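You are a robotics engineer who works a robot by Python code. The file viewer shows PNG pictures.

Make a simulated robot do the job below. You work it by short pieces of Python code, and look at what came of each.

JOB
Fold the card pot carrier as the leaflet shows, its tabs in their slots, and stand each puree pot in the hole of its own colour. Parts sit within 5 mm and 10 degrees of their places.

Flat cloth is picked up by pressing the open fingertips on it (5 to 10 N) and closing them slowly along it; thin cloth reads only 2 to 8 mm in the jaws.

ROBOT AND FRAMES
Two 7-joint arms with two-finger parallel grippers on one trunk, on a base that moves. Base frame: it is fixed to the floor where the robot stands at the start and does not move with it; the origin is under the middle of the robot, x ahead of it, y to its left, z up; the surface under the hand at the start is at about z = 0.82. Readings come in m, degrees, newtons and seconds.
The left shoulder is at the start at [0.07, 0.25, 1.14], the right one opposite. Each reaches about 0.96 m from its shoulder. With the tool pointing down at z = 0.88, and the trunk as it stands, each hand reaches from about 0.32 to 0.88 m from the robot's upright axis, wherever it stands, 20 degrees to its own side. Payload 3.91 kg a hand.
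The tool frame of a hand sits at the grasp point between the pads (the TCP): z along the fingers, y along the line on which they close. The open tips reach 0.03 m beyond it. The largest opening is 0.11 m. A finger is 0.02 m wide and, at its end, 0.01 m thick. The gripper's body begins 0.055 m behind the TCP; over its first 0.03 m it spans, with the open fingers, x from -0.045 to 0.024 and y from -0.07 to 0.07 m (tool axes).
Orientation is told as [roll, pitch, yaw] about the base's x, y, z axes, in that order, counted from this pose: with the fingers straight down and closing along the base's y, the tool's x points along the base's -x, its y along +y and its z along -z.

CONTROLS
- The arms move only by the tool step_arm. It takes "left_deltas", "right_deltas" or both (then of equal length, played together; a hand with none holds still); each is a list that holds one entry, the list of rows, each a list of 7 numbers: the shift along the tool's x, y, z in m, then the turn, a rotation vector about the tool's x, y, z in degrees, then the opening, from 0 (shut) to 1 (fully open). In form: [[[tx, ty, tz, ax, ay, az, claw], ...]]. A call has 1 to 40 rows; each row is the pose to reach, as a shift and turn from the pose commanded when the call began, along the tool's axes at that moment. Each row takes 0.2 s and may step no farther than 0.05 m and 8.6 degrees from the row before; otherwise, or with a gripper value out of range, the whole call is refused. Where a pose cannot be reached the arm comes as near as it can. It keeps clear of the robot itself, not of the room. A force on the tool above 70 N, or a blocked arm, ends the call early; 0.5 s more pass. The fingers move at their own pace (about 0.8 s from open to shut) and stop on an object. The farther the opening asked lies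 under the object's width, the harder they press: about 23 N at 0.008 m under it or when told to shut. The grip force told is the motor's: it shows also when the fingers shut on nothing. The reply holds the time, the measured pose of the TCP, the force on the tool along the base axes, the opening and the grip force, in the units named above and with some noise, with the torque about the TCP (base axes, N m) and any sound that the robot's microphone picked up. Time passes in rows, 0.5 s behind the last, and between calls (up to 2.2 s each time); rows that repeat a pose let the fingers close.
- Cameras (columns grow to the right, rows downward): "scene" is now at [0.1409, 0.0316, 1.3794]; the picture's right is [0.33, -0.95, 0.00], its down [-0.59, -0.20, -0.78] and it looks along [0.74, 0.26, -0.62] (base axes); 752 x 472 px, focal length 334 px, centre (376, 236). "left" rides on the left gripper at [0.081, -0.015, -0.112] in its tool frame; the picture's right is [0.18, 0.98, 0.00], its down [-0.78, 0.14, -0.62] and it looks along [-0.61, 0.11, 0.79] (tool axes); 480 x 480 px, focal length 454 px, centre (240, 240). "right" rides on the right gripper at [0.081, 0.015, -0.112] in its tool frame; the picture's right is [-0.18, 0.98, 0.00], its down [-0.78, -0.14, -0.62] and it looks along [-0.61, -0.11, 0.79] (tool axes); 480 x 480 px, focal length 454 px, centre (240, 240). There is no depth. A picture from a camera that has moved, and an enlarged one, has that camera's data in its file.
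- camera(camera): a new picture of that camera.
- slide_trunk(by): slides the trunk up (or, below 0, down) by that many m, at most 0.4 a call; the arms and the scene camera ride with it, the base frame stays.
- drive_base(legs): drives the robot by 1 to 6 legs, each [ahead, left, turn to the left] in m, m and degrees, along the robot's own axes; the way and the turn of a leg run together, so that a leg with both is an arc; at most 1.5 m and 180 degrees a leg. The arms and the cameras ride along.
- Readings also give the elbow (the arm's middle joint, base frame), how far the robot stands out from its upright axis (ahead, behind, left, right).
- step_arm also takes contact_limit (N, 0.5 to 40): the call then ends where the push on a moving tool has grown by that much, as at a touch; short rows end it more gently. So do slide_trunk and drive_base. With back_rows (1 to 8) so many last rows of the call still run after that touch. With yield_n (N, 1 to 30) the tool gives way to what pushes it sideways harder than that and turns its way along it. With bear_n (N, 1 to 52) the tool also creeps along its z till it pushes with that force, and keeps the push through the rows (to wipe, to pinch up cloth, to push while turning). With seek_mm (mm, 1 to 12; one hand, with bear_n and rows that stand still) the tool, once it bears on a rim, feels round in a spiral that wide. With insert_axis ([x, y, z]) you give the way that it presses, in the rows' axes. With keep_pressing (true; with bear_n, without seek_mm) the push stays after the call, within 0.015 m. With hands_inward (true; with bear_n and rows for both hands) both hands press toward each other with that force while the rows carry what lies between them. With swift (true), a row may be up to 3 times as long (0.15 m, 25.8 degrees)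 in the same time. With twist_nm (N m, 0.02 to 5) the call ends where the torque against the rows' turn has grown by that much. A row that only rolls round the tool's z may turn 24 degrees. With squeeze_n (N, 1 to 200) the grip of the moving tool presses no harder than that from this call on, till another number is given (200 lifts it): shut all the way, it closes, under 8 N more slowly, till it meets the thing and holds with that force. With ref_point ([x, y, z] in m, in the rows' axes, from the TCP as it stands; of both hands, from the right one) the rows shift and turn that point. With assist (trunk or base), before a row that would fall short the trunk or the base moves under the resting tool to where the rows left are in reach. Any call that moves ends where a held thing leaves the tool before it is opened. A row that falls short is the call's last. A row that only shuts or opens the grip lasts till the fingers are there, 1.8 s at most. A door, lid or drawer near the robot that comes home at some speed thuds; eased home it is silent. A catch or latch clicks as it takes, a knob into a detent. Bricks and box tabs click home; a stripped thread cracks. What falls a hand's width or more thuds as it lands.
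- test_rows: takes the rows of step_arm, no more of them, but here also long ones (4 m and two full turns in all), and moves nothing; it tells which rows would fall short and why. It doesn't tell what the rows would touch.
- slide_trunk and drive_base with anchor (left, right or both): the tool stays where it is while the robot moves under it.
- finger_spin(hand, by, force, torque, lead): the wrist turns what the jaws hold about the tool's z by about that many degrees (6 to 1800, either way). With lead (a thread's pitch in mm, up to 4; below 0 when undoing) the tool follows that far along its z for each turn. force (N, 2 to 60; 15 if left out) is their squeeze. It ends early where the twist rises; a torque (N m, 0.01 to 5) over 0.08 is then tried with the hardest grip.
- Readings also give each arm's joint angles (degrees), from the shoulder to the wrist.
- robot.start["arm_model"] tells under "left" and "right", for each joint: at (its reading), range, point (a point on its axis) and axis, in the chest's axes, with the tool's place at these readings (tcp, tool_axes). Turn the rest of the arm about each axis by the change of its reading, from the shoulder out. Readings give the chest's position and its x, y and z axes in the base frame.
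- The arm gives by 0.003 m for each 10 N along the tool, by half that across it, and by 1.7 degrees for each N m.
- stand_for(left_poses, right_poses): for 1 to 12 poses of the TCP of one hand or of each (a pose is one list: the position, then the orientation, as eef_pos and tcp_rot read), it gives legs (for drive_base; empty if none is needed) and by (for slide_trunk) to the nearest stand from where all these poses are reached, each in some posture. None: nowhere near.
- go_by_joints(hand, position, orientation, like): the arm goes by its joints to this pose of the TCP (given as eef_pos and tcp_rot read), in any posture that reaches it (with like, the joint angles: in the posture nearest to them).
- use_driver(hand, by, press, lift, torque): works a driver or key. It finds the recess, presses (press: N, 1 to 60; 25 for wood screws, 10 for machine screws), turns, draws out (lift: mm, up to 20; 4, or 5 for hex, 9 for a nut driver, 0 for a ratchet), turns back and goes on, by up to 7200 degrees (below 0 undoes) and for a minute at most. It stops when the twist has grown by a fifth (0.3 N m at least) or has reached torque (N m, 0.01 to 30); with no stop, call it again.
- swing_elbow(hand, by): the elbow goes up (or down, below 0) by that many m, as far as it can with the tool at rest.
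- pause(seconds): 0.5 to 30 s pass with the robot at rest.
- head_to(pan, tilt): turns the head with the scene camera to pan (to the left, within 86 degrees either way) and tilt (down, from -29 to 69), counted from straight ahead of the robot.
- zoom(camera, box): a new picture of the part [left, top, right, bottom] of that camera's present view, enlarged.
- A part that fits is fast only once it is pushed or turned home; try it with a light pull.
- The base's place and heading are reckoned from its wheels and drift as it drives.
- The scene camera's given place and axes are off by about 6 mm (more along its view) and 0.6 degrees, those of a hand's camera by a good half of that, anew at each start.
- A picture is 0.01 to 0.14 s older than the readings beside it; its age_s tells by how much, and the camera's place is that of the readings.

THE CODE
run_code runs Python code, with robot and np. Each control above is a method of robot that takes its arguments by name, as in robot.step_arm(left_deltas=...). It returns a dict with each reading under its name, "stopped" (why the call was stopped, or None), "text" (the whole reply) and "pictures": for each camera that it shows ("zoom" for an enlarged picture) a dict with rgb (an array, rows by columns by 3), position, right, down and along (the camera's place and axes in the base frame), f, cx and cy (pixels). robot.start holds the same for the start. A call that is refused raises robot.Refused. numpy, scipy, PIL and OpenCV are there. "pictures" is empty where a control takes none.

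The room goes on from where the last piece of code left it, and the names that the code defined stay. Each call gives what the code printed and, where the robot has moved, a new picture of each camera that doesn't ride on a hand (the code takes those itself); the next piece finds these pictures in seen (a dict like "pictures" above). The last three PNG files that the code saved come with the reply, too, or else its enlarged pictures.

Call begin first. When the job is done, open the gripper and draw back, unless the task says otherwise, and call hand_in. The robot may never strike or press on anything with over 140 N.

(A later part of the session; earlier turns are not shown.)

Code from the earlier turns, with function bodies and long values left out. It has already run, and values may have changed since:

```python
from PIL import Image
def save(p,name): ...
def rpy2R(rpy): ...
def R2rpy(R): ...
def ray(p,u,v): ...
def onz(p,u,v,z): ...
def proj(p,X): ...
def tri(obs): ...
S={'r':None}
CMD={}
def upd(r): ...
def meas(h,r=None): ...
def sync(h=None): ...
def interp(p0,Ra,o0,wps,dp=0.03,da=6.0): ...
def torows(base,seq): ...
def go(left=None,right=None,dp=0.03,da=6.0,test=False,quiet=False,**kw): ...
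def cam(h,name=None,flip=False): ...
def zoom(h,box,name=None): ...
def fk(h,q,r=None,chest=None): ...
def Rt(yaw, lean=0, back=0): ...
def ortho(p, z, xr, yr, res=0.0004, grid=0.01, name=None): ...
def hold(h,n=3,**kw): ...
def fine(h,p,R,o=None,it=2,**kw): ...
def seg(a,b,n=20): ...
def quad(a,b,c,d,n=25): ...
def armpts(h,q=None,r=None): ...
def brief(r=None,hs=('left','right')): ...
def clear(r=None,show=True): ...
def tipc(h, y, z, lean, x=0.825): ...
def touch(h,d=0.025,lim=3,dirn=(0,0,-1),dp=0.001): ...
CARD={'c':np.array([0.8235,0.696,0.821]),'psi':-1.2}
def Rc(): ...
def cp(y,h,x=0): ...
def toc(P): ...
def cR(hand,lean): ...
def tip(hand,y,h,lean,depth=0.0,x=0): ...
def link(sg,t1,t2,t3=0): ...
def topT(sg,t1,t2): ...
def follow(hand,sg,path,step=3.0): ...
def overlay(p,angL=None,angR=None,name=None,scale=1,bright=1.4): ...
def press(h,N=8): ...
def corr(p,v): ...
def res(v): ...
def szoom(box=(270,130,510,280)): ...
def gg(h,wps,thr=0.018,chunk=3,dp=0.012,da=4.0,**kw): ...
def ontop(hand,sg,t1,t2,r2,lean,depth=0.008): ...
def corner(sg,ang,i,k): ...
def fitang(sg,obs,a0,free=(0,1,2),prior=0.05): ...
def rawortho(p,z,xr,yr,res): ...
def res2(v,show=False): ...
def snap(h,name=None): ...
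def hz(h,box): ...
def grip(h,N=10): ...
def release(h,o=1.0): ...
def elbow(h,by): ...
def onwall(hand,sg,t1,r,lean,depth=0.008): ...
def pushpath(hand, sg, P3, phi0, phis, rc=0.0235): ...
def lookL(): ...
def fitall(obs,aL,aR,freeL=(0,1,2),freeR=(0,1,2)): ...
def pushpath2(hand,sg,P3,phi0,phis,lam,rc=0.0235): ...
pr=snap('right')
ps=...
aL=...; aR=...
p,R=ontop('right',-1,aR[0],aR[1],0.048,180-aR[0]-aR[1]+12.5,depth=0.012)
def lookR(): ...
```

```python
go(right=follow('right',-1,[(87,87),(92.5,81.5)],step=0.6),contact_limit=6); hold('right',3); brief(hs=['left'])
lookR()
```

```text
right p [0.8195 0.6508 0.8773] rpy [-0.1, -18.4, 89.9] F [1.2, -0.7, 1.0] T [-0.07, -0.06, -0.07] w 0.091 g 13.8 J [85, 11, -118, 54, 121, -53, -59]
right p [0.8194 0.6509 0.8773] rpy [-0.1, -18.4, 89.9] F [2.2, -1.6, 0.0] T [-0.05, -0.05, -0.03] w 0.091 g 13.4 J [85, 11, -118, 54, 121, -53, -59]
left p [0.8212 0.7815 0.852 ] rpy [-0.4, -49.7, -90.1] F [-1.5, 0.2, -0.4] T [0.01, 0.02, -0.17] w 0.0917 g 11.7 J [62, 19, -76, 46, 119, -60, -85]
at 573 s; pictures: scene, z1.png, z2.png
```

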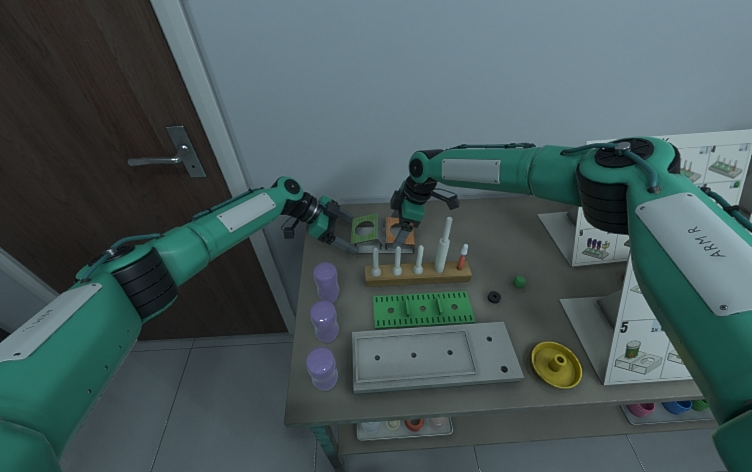

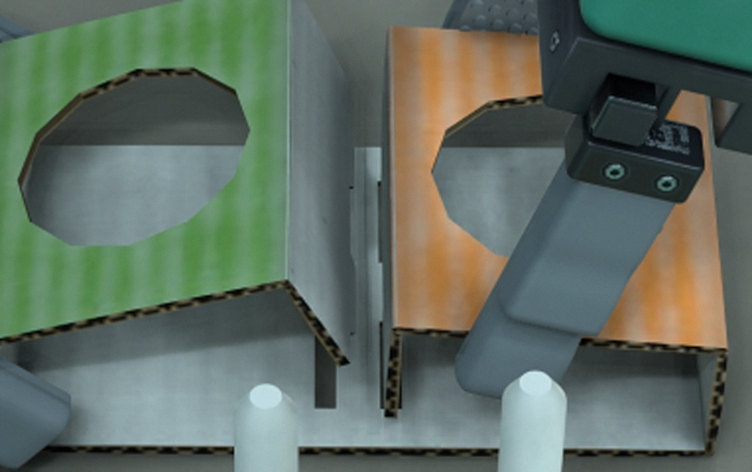

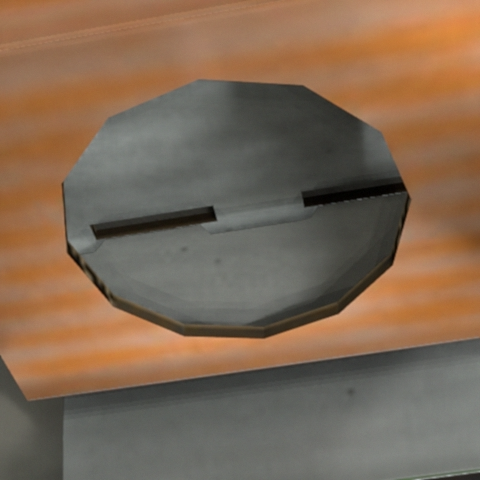

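```python
go(right=follow('right',-1,[(92.5,81.5),(94.5,82.5),(95,86)],step=0.4),contact_limit=6); hold('right',3); brief(hs=['left'])
lookR()
```

```text
right p [0.8212 0.6554 0.8748] rpy [-0.1, -11.8, 89.9] F [-0.1, -0.1, 5.2] T [0.12, -0.07, 0.04] w 0.091 g 13.3 J [86, 8, -122, 51, 120, -55, -55]
  > heard: click, click
right p [0.8212 0.6554 0.8749] rpy [-0.2, -11.8, 89.9] F [1.1, -1.2, 5.2] T [0.15, -0.03, -0.02] w 0.091 g 13.5 J [86, 8, -122, 51, 120, -55, -55]
left p [0.8219 0.7816 0.8521] rpy [-0.4, -49.6, -90.1] F [-0.9, 0.7, -0.4] T [0.04, 0.0, -0.09] w 0.0917 g 11.2 J [61, 19, -76, 46, 119, -60, -86]
at 578 s; pictures: scene, z1.png, z2.png
```

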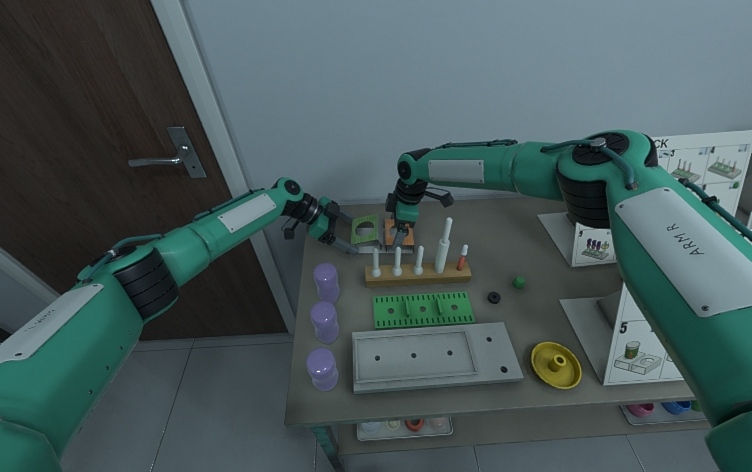

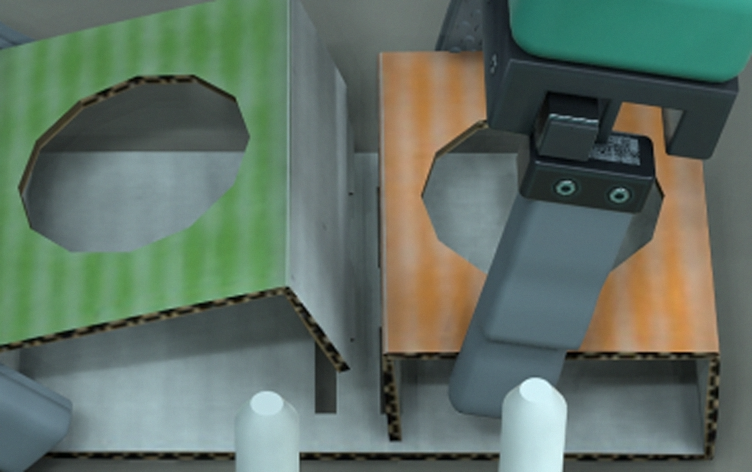

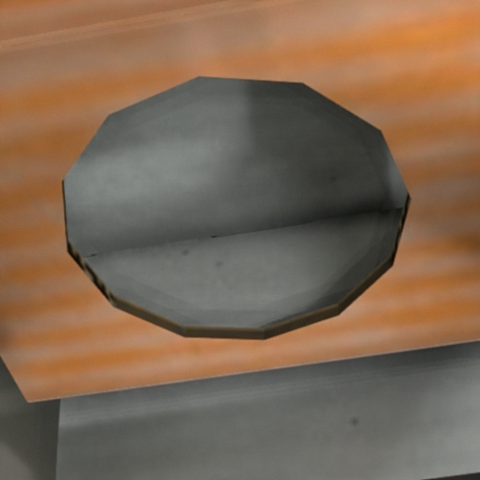

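```python
release('right'); hold('right',4); release('left')
ps=szoom((335,195,435,260)); overlay(ps,aL,(90,90,90),'z1.png')
sync('right')
p,R=tip('right',-0.058,0.060,28); gg('right',[(CMD['right'][0]+[0,-0.004,0.035],None,None),(p,R,None)],chunk=6)
go(right=[(None,None,0.58,4)],quiet=True)
p,R=tip('right',-0.058,0.046,28); fine('right',p,R)
touch('right',lim=3,dp=0.0006); hold('right',4)
ps=szoom((335,195,435,260)); overlay(ps,aL,(90,90,90),'z2.png')
```

```text
right p [0.821  0.6552 0.8745] rpy [-0.1, -11.9, 89.9] F [0.2, -0.1, 0.1] T [-0.02, -0.01, -0.02] w 0.1101 g 0.1 J [86, 8, -122, 51, 120, -55, -55]
right p [0.8192 0.6129 0.9093] rpy [-0.1, -27.7, 90.4] F [-0.2, -0.3, 0.2] T [0.01, -0.01, 0.01] w 0.1101 g 0.0 J [85, 20, -112, 59, 127, -53, -67]
left clear ['0.024 cam-table', '0.056 body-table', '0.057 wrist-table'] | right clear ['0.048 body-tallpeg', '0.069 body-pegs', '0.074 wrist-tallpeg'] | arms ['0.182 body-body', '0.197 wrist-body']
right p [0.82   0.6125 0.8955] rpy [0.3, -27.8, 89.9] F [-0.7, -0.3, -0.3] T [0.01, -0.01, 0.01] w 0.064 g 0.1 J [83, 19, -112, 57, 127, -52, -68]
right p [0.8207 0.612  0.8884] rpy [0.0, -27.7, 89.8] F [0.4, 0.7, 0.7] T [0.01, 0.05, -0.02] w 0.064 g 0.1 J [82, 19, -112, 56, 126, -52, -68]
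  > stopped in row 18 (right hand): the force on the tool changed by as much as was asked; the commanded pose now lies on the row's line, as far along as the tool got
right p [0.8206 0.6133 0.888 ] rpy [0.0, -27.7, 89.8] F [0.9, 0.9, 1.3] T [-0.01, -0.03, 0.0] w 0.064 g 0.2 J [83, 20, -112, 56, 126, -52, -68]
at 593 s; pictures: scene, z1.png, z2.png
```

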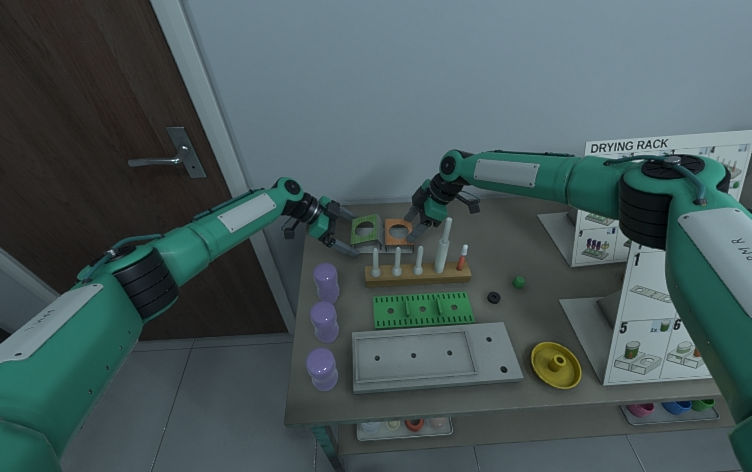

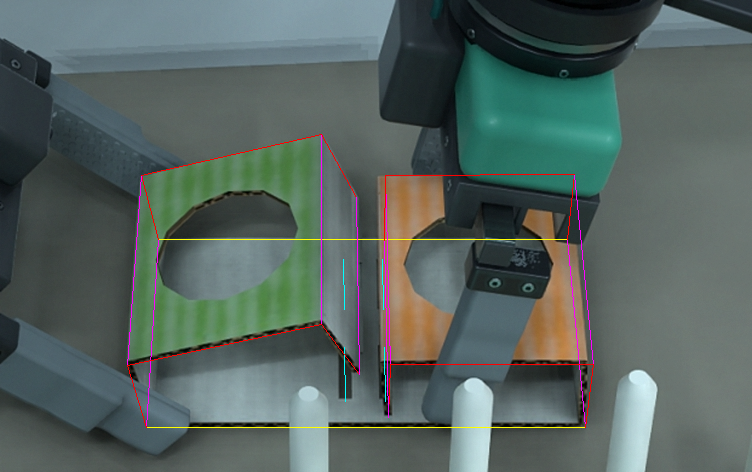

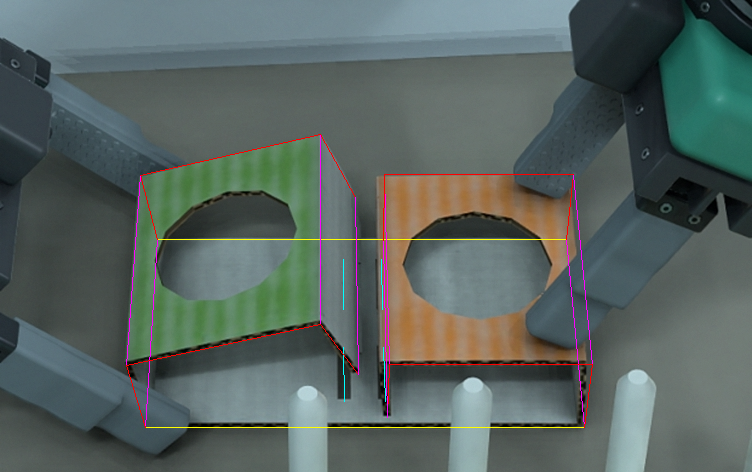

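```python
grip('left',10)
go(right=[(CMD['right'][0]+[0,0,-0.0009],None,None),(None,None,None,2)])
go(right=[(CMD['right'][0]+[0,-0.0042,0],None,None),(None,None,None,8)],dp=0.0005); brief(hs=['left'])
ps=szoom((335,195,435,260)); overlay(ps,aL,(90,90,90),'z1.png')
go(right=[(CMD['right'][0]+[0,0,0.006],None,None),(None,None,None,5)],dp=0.002)
ps=szoom((335,195,435,260)); overlay(ps,aL,(90,90,90),'z2.png')
```

```text
left p [0.8228 0.7815 0.8536] rpy [-0.8, -49.6, -89.7] F [-0.3, 0.0, 1.7] T [0.0, -0.05, -0.06] w 0.0916 g 9.1 J [61, 19, -76, 45, 120, -61, -85]
right p [0.8206 0.6133 0.888 ] rpy [0.0, -27.8, 89.8] F [-0.6, -0.1, 3.5] T [0.04, 0.07, 0.06] w 0.064 g 0.0 J [82, 19, -112, 56, 126, -52, -68]
right p [0.8211 0.607  0.8885] rpy [-0.1, -27.7, 89.8] F [0.8, -1.0, 2.8] T [-0.02, -0.01, 0.01] w 0.064 g 0.1 J [82, 20, -112, 57, 126, -52, -68]
left p [0.8229 0.7814 0.8536] rpy [-0.8, -49.6, -89.7] F [0.2, -0.9, 0.9] T [-0.03, -0.06, -0.08] w 0.0916 g 9.0 J [61, 19, -75, 45, 120, -61, -86]
right p [0.82   0.6073 0.8933] rpy [0.0, -27.7, 89.8] F [-0.3, 0.0, 0.9] T [0.01, -0.01, 0.0] w 0.064 g 0.0 J [83, 20, -111, 57, 126, -52, -68]
at 601 s; pictures: scene, z1.png, z2.png
```

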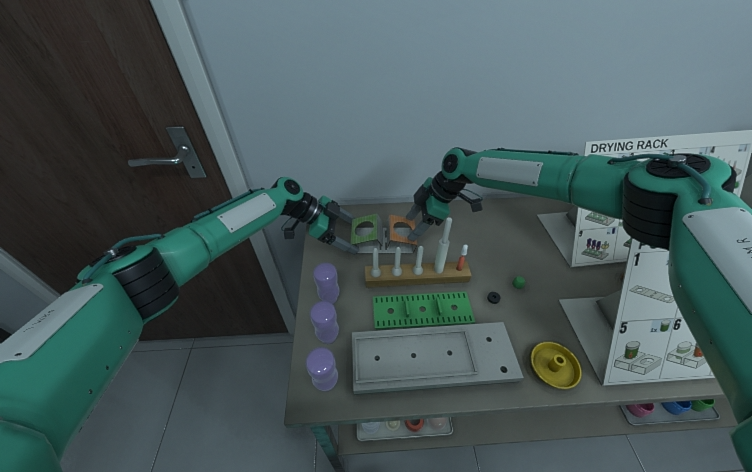

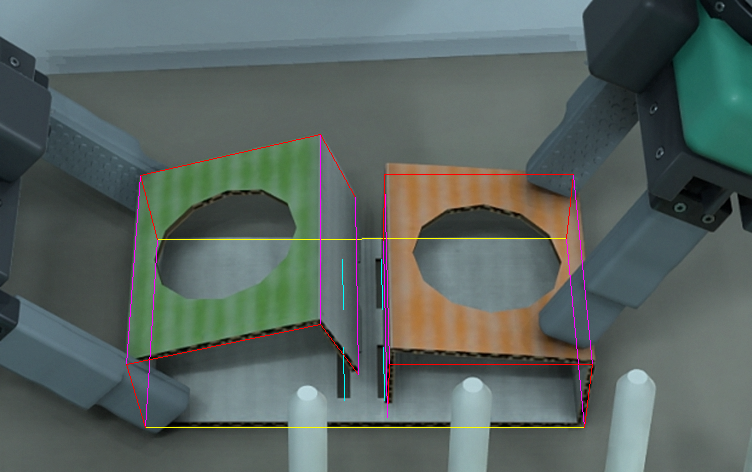

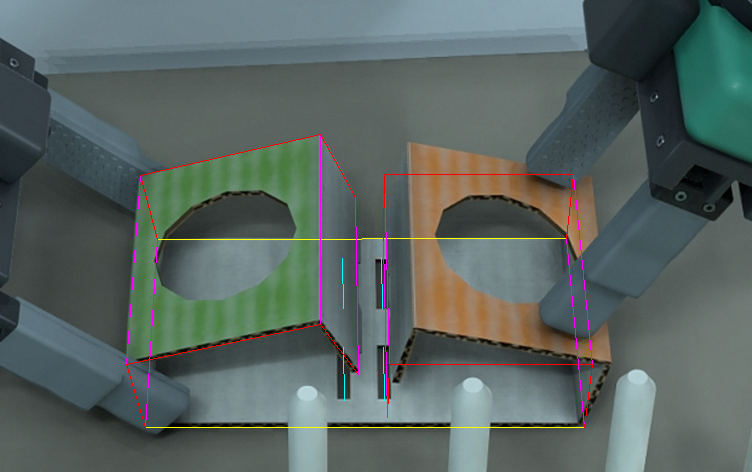

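```python
def upd(r):
    S['r']=r
    for l in r['text'].split('\n'):
        if l.startswith('heard'): print('   ** t=%.1f'%r['t'],l)
    return r
go(right=[(CMD['right'][0]+[0,-0.005,0.022],None,None),(None,None,1.0,4)],dp=0.005,quiet=True); sync('right')
p,R=ontop('right',-1,78,82,0.048,32.5,depth=0.012); gg('right',[(p,R,None)]); fine('right',p,R)
ps=szoom((335,195,435,260)); overlay(ps,aL,(78,82,94),'z1.png'); overlay(snap('right'),None,(78,82,94),'z2.png')
```

```text
right p [0.8179 0.6344 0.8864] rpy [-0.4, -32.5, 90.3] F [-0.1, -0.5, 0.4] T [0.0, -0.03, 0.01] w 0.1101 g 0.0 J [80, 19, -108, 56, 127, -51, -70]
left clear ['0.025 cam-table', '0.057 body-table', '0.058 wrist-table'] | right clear ['0.047 body-tallpeg', '0.053 body-pegs', '0.054 fore-tallpeg'] | arms ['0.163 body-body', '0.178 wrist-body']
right p [0.8201 0.6368 0.889 ] rpy [0.3, -32.6, 89.8] F [-1.0, 0.2, 0.0] T [-0.01, 0.01, 0.0] w 0.1101 g 0.1 J [80, 18, -107, 55, 127, -52, -70]
at 606 s; pictures: scene, z1.png, z2.png
```

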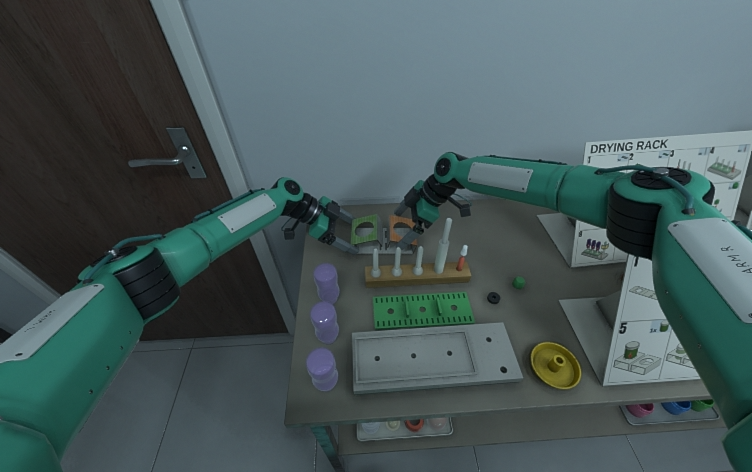

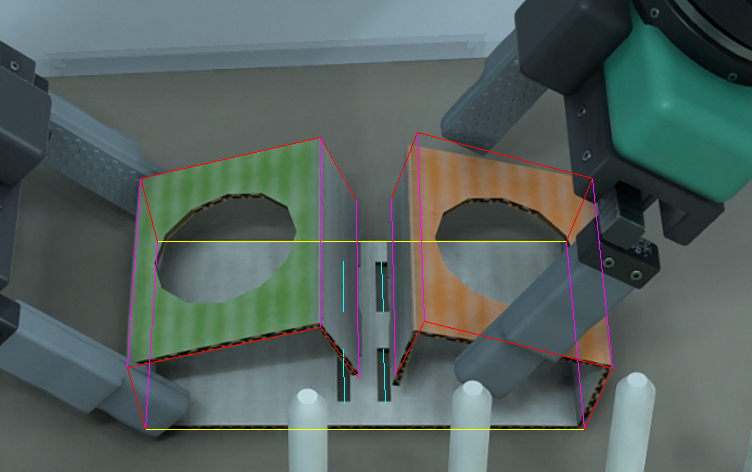

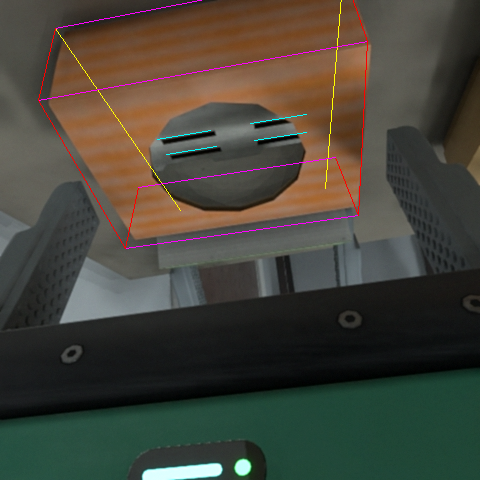

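```python
aL,aR=fitall([(ps,-1,2,1,(411,146)),(ps,-1,2,-1,(415,333)),(ps,-1,3,-1,(396,384)),(ps,-1,1,-1,(609,368)),(ps,-1,0,-1,(579,427)),
 (ps,1,2,-1,(321,325)),(ps,1,2,1,(321,138)),(ps,1,1,1,(141,179)),(ps,1,3,-1,(357,373)),(ps,-1,'s',-1,(384,374)),(ps,-1,'s',1,(381,286))],aL,(80,85,92))
CARD['c'][0]=0.8208; CARD['psi']=-0.1
p,R=ontop('right',-1,aR[0],aR[1],0.047,180-aR[0]-aR[1]+12.5,depth=0.012); fine('right',p,R)
grip('right',13)
go(right=follow('right',-1,[tuple(aR[:2]),(90.5,83)],step=1.0),contact_limit=8); hold('right',3,quiet=True); brief()
lookR()
```

```text
c [0.8218 0.6862 0.8225] psi -0.29 L [83.6 79.4 83.2] R [77.6 88.  93.7] res [-1. -3.  0. -0. -0.  3.  1. -1.  3.  1. -1.  0. -0. -2. -0. -3.  1.  2.
 -2.  2. -1.  0.]
right p [0.8202 0.6393 0.8847] rpy [-0.1, -26.8, 89.9] F [-0.6, -0.5, -0.7] T [0.0, -0.03, 0.02] w 0.1101 g 0.0 J [82, 16, -112, 55, 125, -51, -66]
right p [0.821  0.64   0.8856] rpy [-0.3, -26.7, 90.0] F [-1.6, -0.6, 1.0] T [-0.04, -0.02, 0.0] w 0.0908 g 13.7 J [82, 16, -112, 55, 125, -51, -66]
right p [0.8217 0.651  0.8813] rpy [-0.2, -19.0, 90.1] F [-0.5, -0.1, 1.6] T [-0.13, -0.04, 0.0] w 0.0908 g 13.8 J [84, 12, -116, 53, 120, -53, -60]
left p [0.8222 0.7803 0.8534] rpy [-0.9, -49.7, -89.7] F [-1.0, 0.4, 0.4] T [-0.01, -0.02, 0.07] w 0.0916 g 8.9 J [61, 19, -76, 45, 120, -60, -85]
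right p [0.8218 0.651  0.8813] rpy [-0.2, -18.9, 90.1] F [-0.9, -0.6, 3.1] T [-0.14, -0.04, -0.01] w 0.0908 g 13.5 J [84, 12, -116, 53, 120, -54, -60]
at 613 s; pictures: scene, z1.png, z2.png
```

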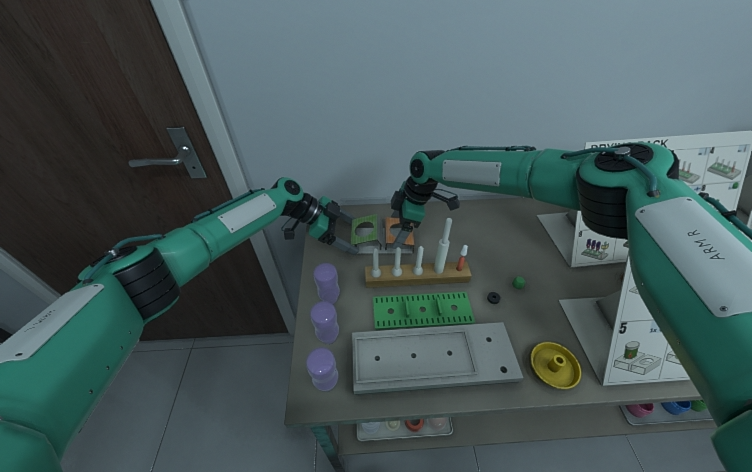

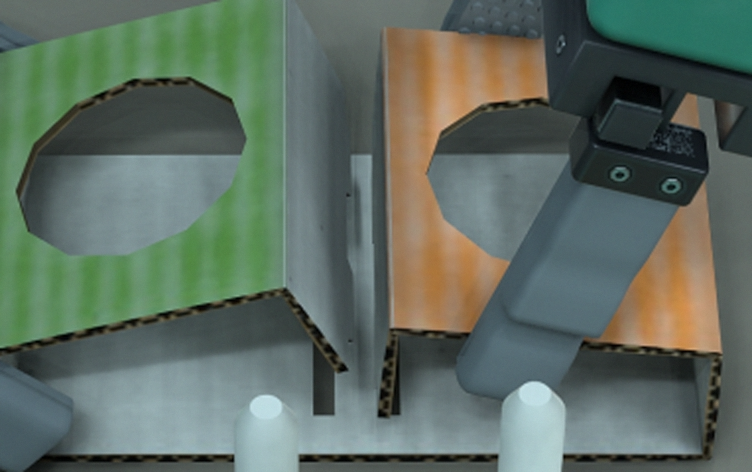

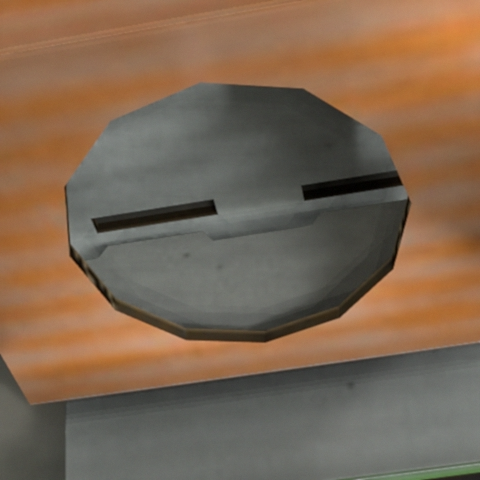

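```python
go(right=follow('right',-1,[(90.5,83),(90.5,86.5)],step=0.4),contact_limit=5); hold('right',2,quiet=True)
lookR(); import shutil; shutil.copy('z2.png','z3.png')
if not S['r']['stopped']:
    go(right=follow('right',-1,[(90.5,86.5),(90,91)],step=0.4),contact_limit=5); hold('right',3); brief(hs=['left'])
lookR()
```

```text
right p [0.8198 0.6512 0.8784] rpy [-0.1, -15.4, 90.1] F [-1.0, -0.4, 1.2] T [-0.01, 0.01, 0.02] w 0.0908 g 13.1 J [85, 10, -118, 52, 119, -55, -57]
right p [0.8222 0.6523 0.8781] rpy [-0.1, -13.2, 90.3] F [-0.3, 0.1, 1.2] T [0.13, -0.03, 0.02] w 0.0908 g 13.6 J [86, 9, -121, 52, 120, -55, -57]
  > stopped in row 9 (right hand): the force on the tool changed by as much as was asked; the commanded pose now lies on the row's line, as far along as the tool got
right p [0.8222 0.6523 0.878 ] rpy [-0.1, -13.2, 90.3] F [-0.4, 0.5, 0.9] T [0.11, 0.0, 0.02] w 0.0908 g 14.0 J [86, 9, -121, 52, 120, -55, -57]
left p [0.8227 0.7806 0.8533] rpy [-0.8, -49.7, -89.4] F [0.0, -0.5, 0.7] T [0.0, 0.0, 0.01] w 0.0916 g 9.3 J [62, 19, -76, 46, 119, -60, -85]
at 618 s; pictures: scene, z3.png, z1.png, z2.png
```

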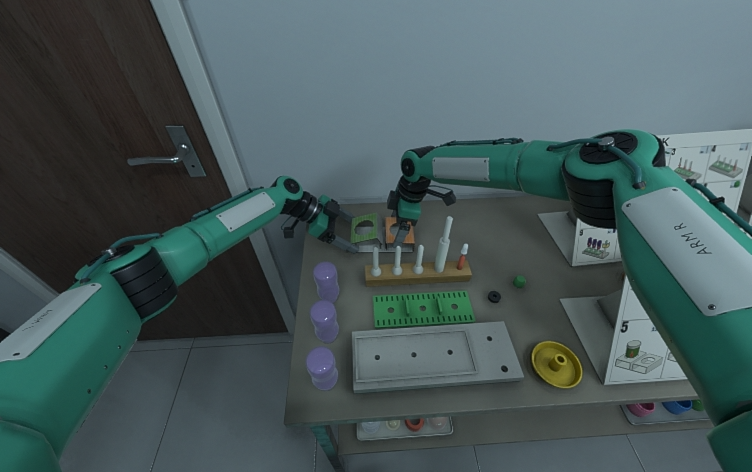

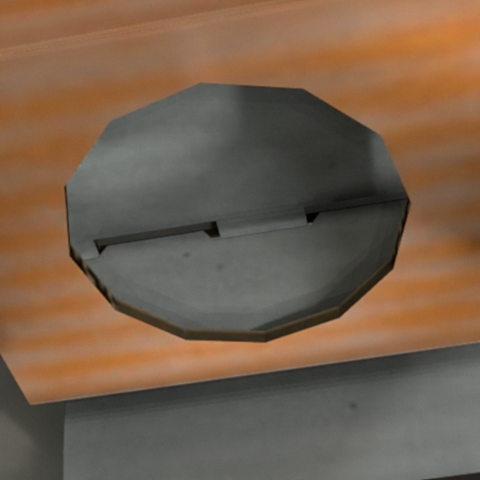

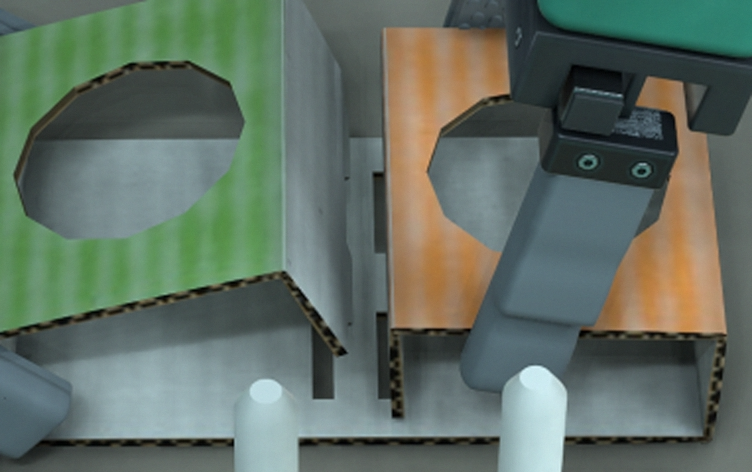

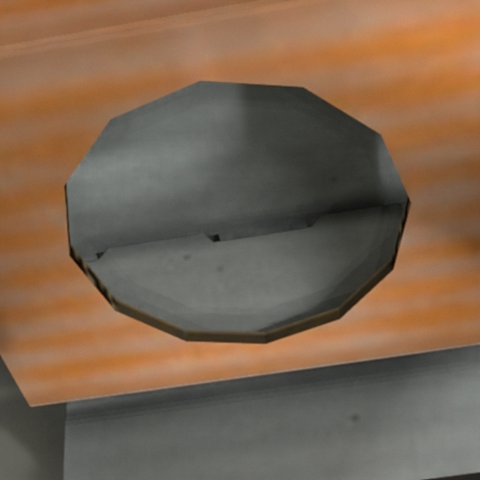

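```python
sync('right')
go(right=follow('right',-1,[(90,89),(90,87.5),(93.2,84.3),(93.8,86.0)],step=0.4),contact_limit=6); hold('right',3); brief(hs=['left'])
lookR()
```

```text
right p [0.8212 0.6551 0.8774] rpy [-0.2, -12.5, 90.0] F [0.7, -0.2, 4.6] T [0.14, 0.02, -0.03] w 0.0908 g 13.3 J [86, 8, -121, 52, 119, -55, -55]
right p [0.8212 0.6547 0.8774] rpy [-0.2, -12.4, 90.0] F [1.6, -0.3, 3.2] T [0.12, -0.07, -0.03] w 0.0908 g 13.2 J [86, 8, -121, 52, 119, -55, -55]
left p [0.8225 0.7811 0.8535] rpy [-0.9, -49.7, -89.7] F [-1.1, 1.0, 0.1] T [0.05, -0.04, -0.14] w 0.0916 g 8.6 J [62, 19, -76, 46, 119, -60, -85]
at 623 s; pictures: scene, z1.png, z2.png
```

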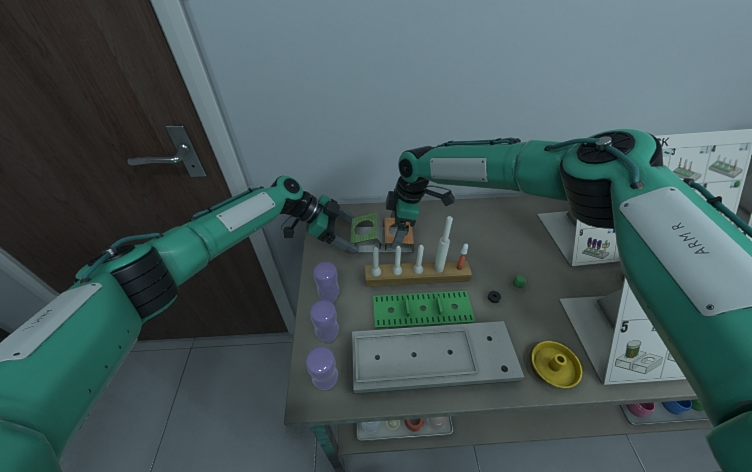

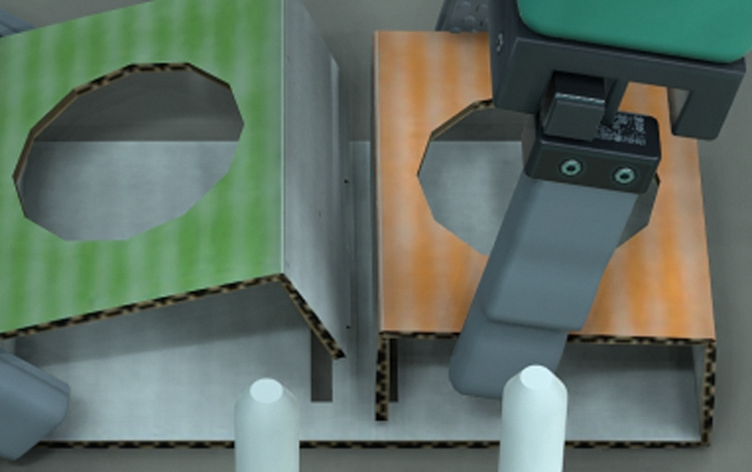

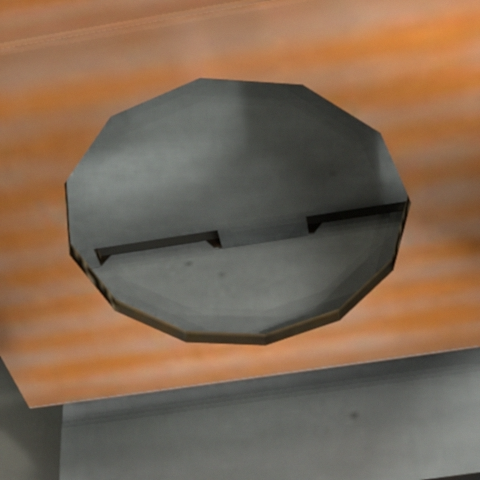

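```python
go(right=follow('right',-1,[(93.8,86.0),(91.8,87.8)],step=0.4),contact_limit=6); hold('right',2,quiet=True)
lookR(); shutil.copy('z2.png','z3.png')
go(right=follow('right',-1,[(91.8,87.8),(91.8,90.6)],step=0.35),contact_limit=7); hold('right',3); brief(hs=['left'])
lookR()
```

```text
right p [0.8219 0.653  0.8776] rpy [-0.3, -12.3, 90.1] F [-0.2, -0.7, 0.6] T [0.05, -0.09, 0.0] w 0.0908 g 13.8 J [86, 8, -121, 52, 119, -55, -56]
right p [0.8208 0.6532 0.8782] rpy [-0.4, -9.6, 90.3] F [-2.8, -1.1, 6.9] T [0.07, -0.05, 0.07] w 0.0908 g 13.5 J [87, 7, -122, 51, 118, -57, -54]
right p [0.8208 0.6532 0.8782] rpy [-0.4, -9.6, 90.3] F [-1.9, -0.5, 6.8] T [0.11, -0.04, 0.03] w 0.0908 g 13.3 J [87, 7, -122, 51, 118, -57, -54]
left p [0.8221 0.7807 0.8535] rpy [-0.8, -49.7, -89.3] F [0.5, 0.9, 1.0] T [0.05, 0.0, 0.1] w 0.0916 g 9.1 J [62, 20, -76, 46, 119, -60, -84]
at 627 s; pictures: scene, z3.png, z1.png, z2.png
```

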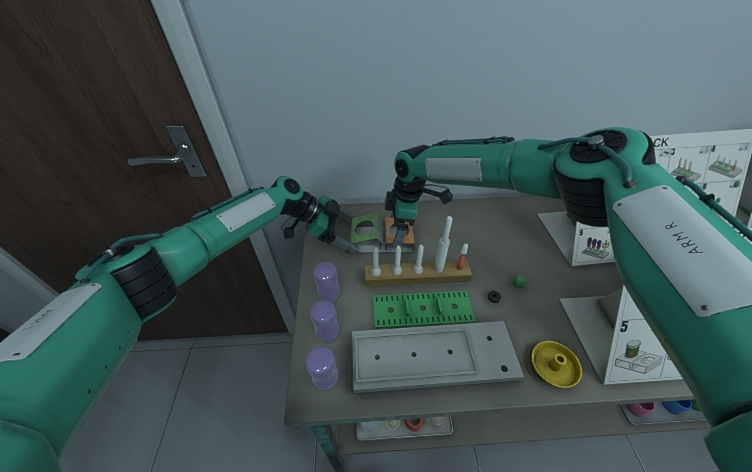

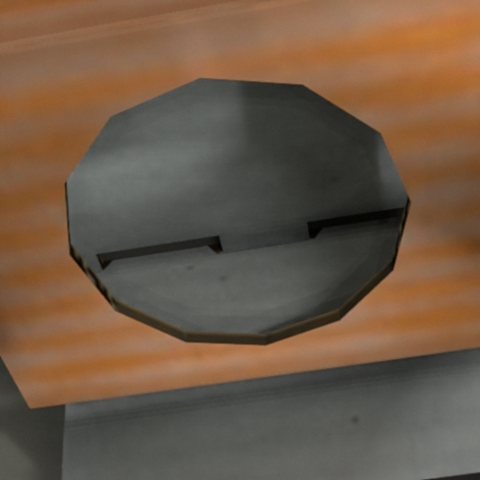

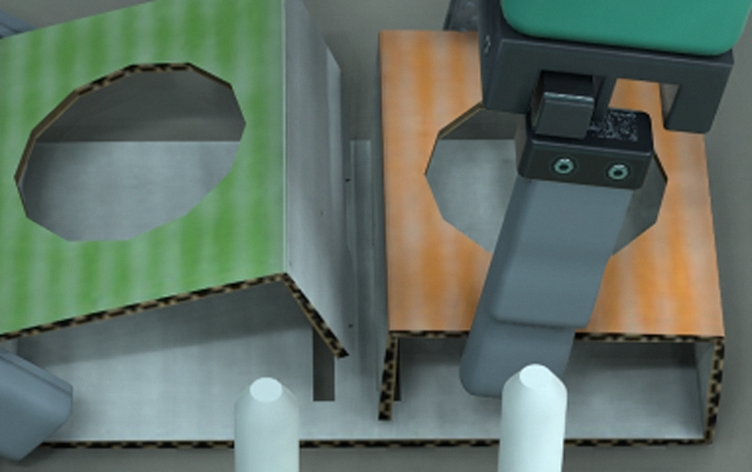

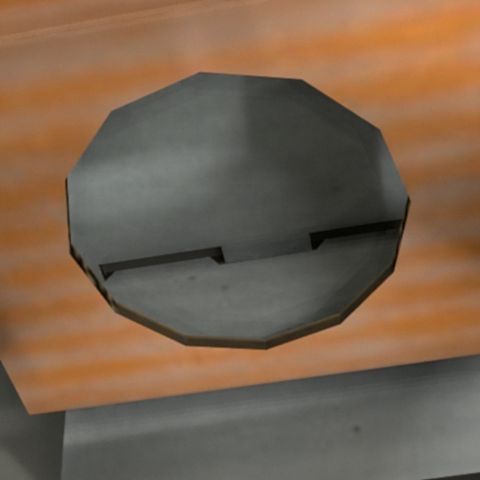

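```python
go(right=follow('right',-1,[(91.8,90.6),(91.8,87.2)],step=0.6)); hold('right',3); brief(hs=['left'])
lookR()
ps=szoom((368,222,398,252)); Image.fromarray(np.clip(ps['rgb']*1.6,0,255).astype('uint8')).save('z3.png')
```

```text
right p [0.8215 0.6536 0.8788] rpy [-0.3, -12.7, 90.1] F [1.6, -0.9, 2.6] T [-0.12, -0.04, 0.0] w 0.0908 g 13.3 J [86, 9, -120, 52, 118, -55, -56]
right p [0.8214 0.6539 0.8787] rpy [-0.3, -12.6, 90.1] F [1.4, -0.8, 1.9] T [-0.13, -0.05, 0.0] w 0.0908 g 13.8 J [86, 9, -120, 52, 118, -55, -56]
left p [0.8224 0.7807 0.8535] rpy [-0.8, -49.8, -89.5] F [-0.8, 1.2, 2.4] T [0.01, -0.08, -0.05] w 0.0916 g 9.0 J [62, 20, -76, 46, 119, -60, -85]
at 630 s; pictures: scene, z1.png, z2.png, z3.png
```

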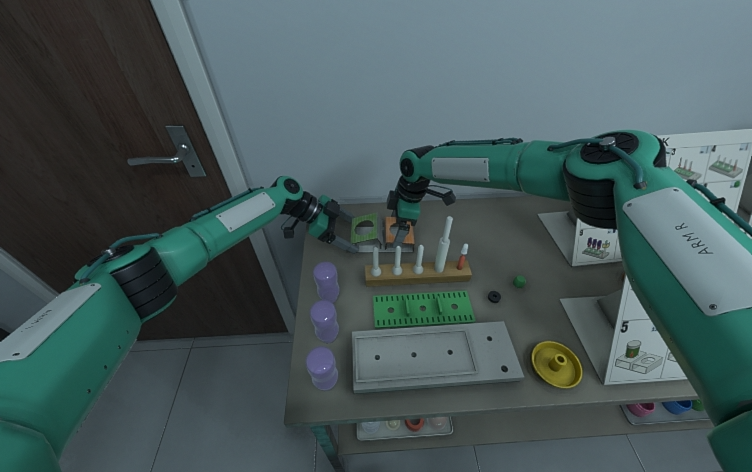

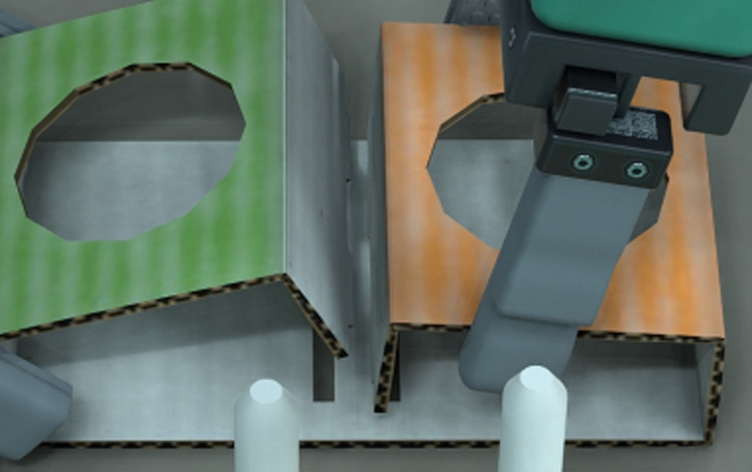

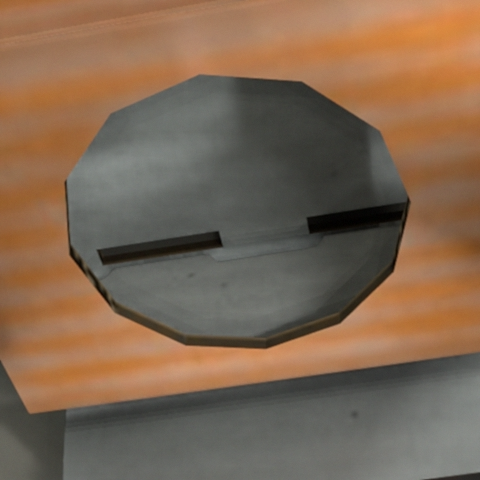

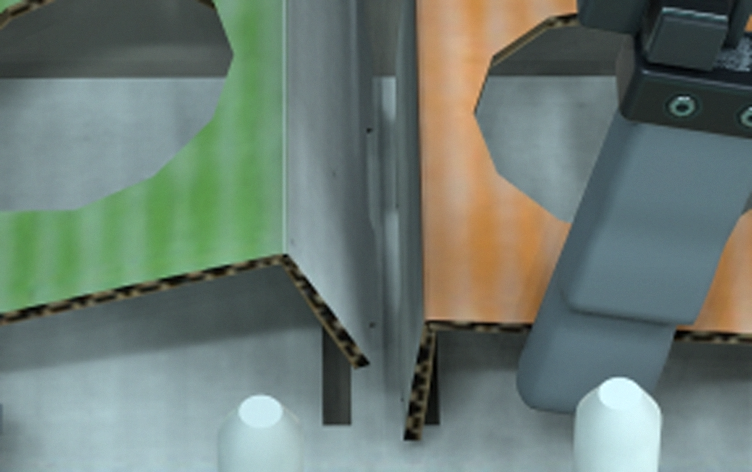

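```python
go(right=follow('right',-1,[(91.8,87.2),(89.6,89.4),(89.6,90.6)],step=0.4),contact_limit=6); hold('right',3); brief(hs=['left'])
lookR()
ps=szoom((368,222,398,252)); Image.fromarray(np.clip(ps['rgb']*1.6,0,255).astype('uint8')).save('z3.png')
```

```text
right p [0.8205 0.6521 0.8775] rpy [-0.3, -11.3, 90.1] F [0.7, -0.9, 2.6] T [-0.12, -0.02, -0.16] w 0.0908 g 14.2 J [86, 8, -121, 52, 118, -56, -55]
right p [0.8205 0.6521 0.8774] rpy [-0.3, -11.3, 90.1] F [1.3, -0.5, 3.4] T [-0.11, -0.03, -0.2] w 0.0908 g 13.4 J [86, 8, -121, 52, 118, -56, -55]
left p [0.8205 0.7803 0.8548] rpy [-0.8, -49.9, -89.5] F [-1.8, -0.4, 2.4] T [-0.02, -0.04, 0.02] w 0.0916 g 8.8 J [62, 20, -76, 46, 119, -60, -85]
at 632 s; pictures: scene, z1.png, z2.png, z3.png
```

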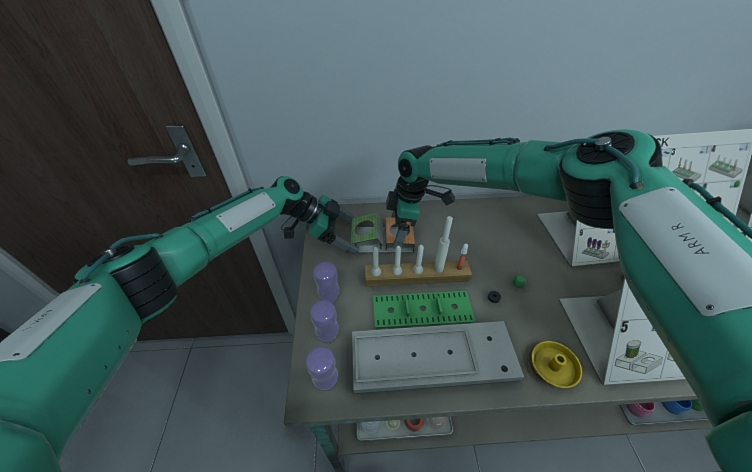

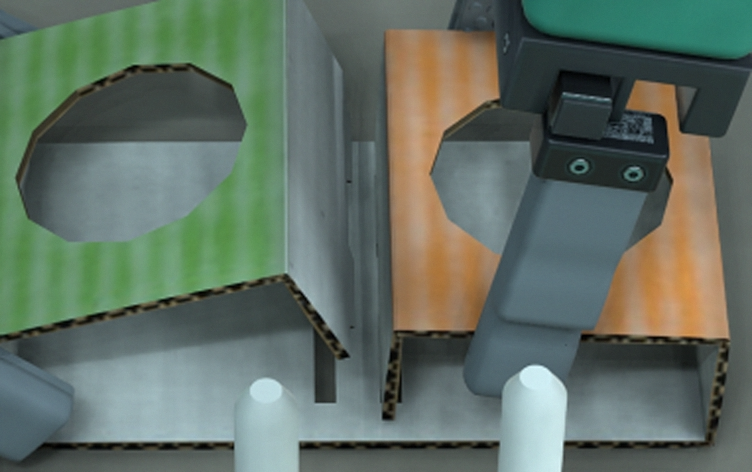

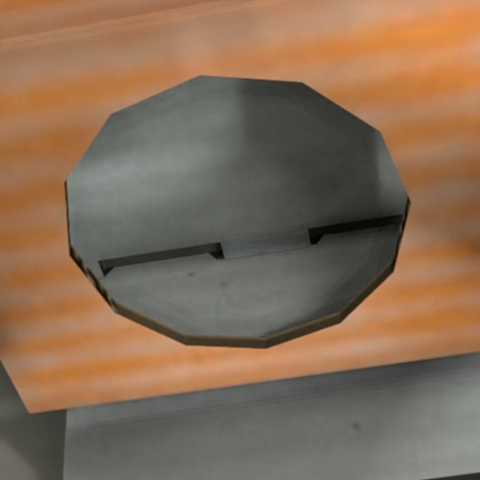

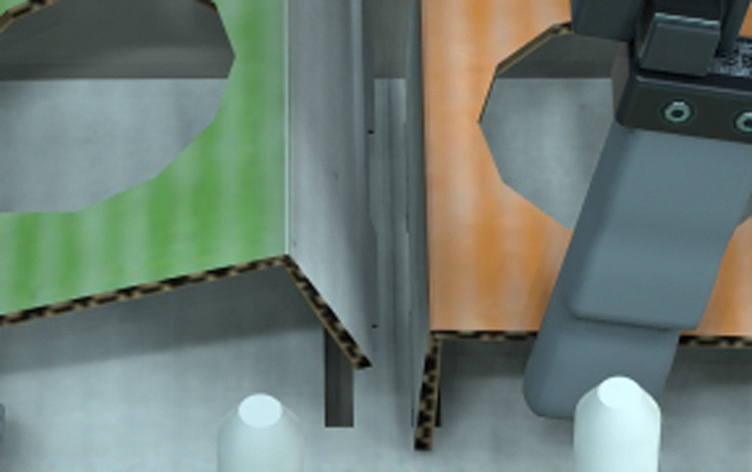

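```python
go(right=follow('right',-1,[(89.6,90.6),(89.6,91.8),(91.2,92.6)],step=0.3),contact_limit=7); hold('right',3); brief(hs=['left'])
lookR()
```

```text
** t=635.5 heard: click, click
right p [0.822  0.6547 0.8748] rpy [-0.2, -8.3, 90.2] F [-1.0, -1.5, 5.5] T [0.13, 0.0, -0.03] w 0.0908 g 14.0 J [87, 6, -124, 50, 118, -57, -54]
  > heard: click, click
right p [0.822  0.6547 0.8747] rpy [-0.2, -8.2, 90.2] F [-1.8, -2.3, 5.5] T [0.1, -0.02, 0.05] w 0.0908 g 13.4 J [87, 6, -124, 50, 118, -57, -54]
left p [0.8207 0.7804 0.8548] rpy [-0.8, -49.9, -89.4] F [0.2, 1.1, 1.1] T [-0.03, -0.03, 0.03] w 0.0916 g 9.1 J [62, 20, -76, 46, 119, -60, -84]
at 636 s; pictures: scene, z1.png, z2.png
```

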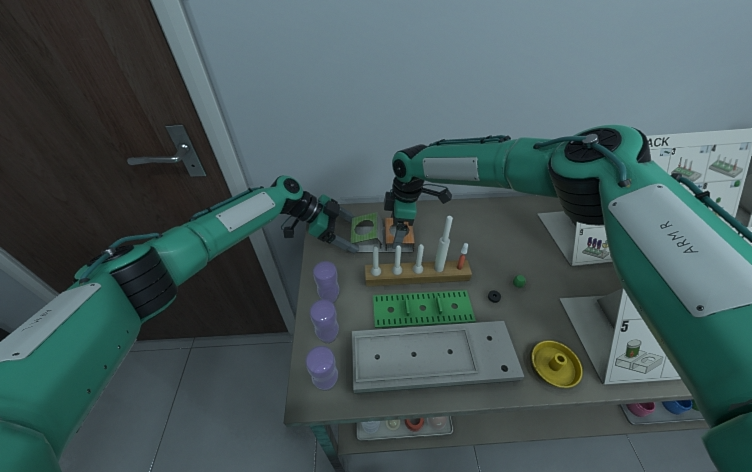

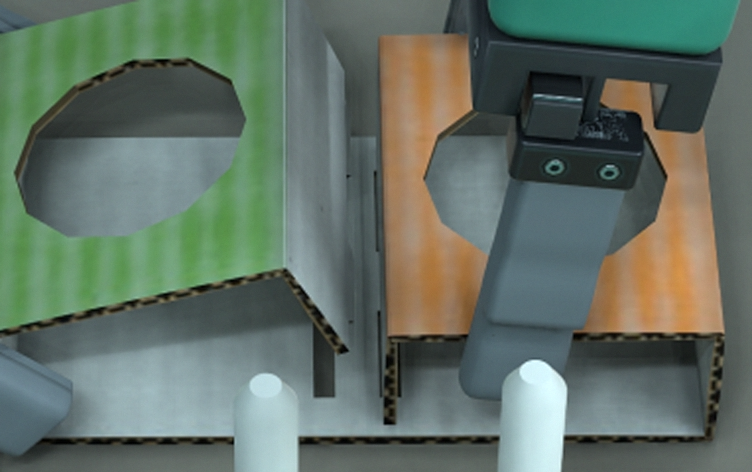

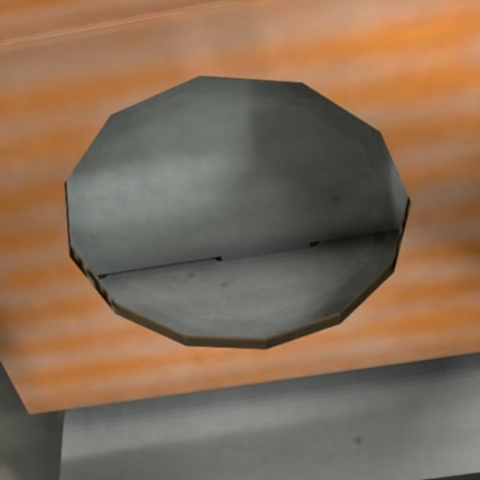

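```python
release('left'); brief()
p,R=ontop('left',1,83.5,79.5,0.047,-48,depth=0.013); gg('left',[(p,R,None)],chunk=2,thr=0.015); fine('left',p,R)
ps=szoom((335,195,435,260)); overlay(ps,(83.5,79.5,84),(90,90,90),'z1.png'); overlay(snap('left'),(83.5,79.5,84),None,'z2.png',scale=2)
```

```text
left p [0.8209 0.7807 0.8546] rpy [-0.8, -49.9, -89.4] F [0.0, -1.2, 0.4] T [0.03, 0.0, 0.03] w 0.1095 g 0.1 J [62, 20, -76, 46, 119, -60, -84]
right p [0.8224 0.6551 0.8747] rpy [-0.2, -8.4, 90.1] F [-0.7, -0.5, 4.1] T [0.08, -0.11, -0.03] w 0.0908 g 13.3 J [87, 6, -124, 50, 118, -57, -54]
left p [0.8235 0.7356 0.8789] rpy [0.3, -47.8, -90.3] F [0.4, -0.2, -0.6] T [-0.01, -0.01, 0.01] w 0.1095 g 0.0 J [64, 17, -77, 50, 115, -58, -77]
left clear ['0.055 cam-table', '0.070 body-wall', '0.072 body-pegs'] | right clear ['0.052 fore-tallpeg', '0.055 body-pegs', '0.080 body-wall'] | arms ['0.058 body-body', '0.066 body-wrist']
left p [0.8197 0.7344 0.8823] rpy [0.2, -48.3, -90.2] F [-0.8, 0.6, 0.6] T [0.0, -0.01, -0.01] w 0.1095 g 0.1 J [64, 18, -77, 51, 115, -58, -76]
at 641 s; pictures: scene, z1.png, z2.png
```

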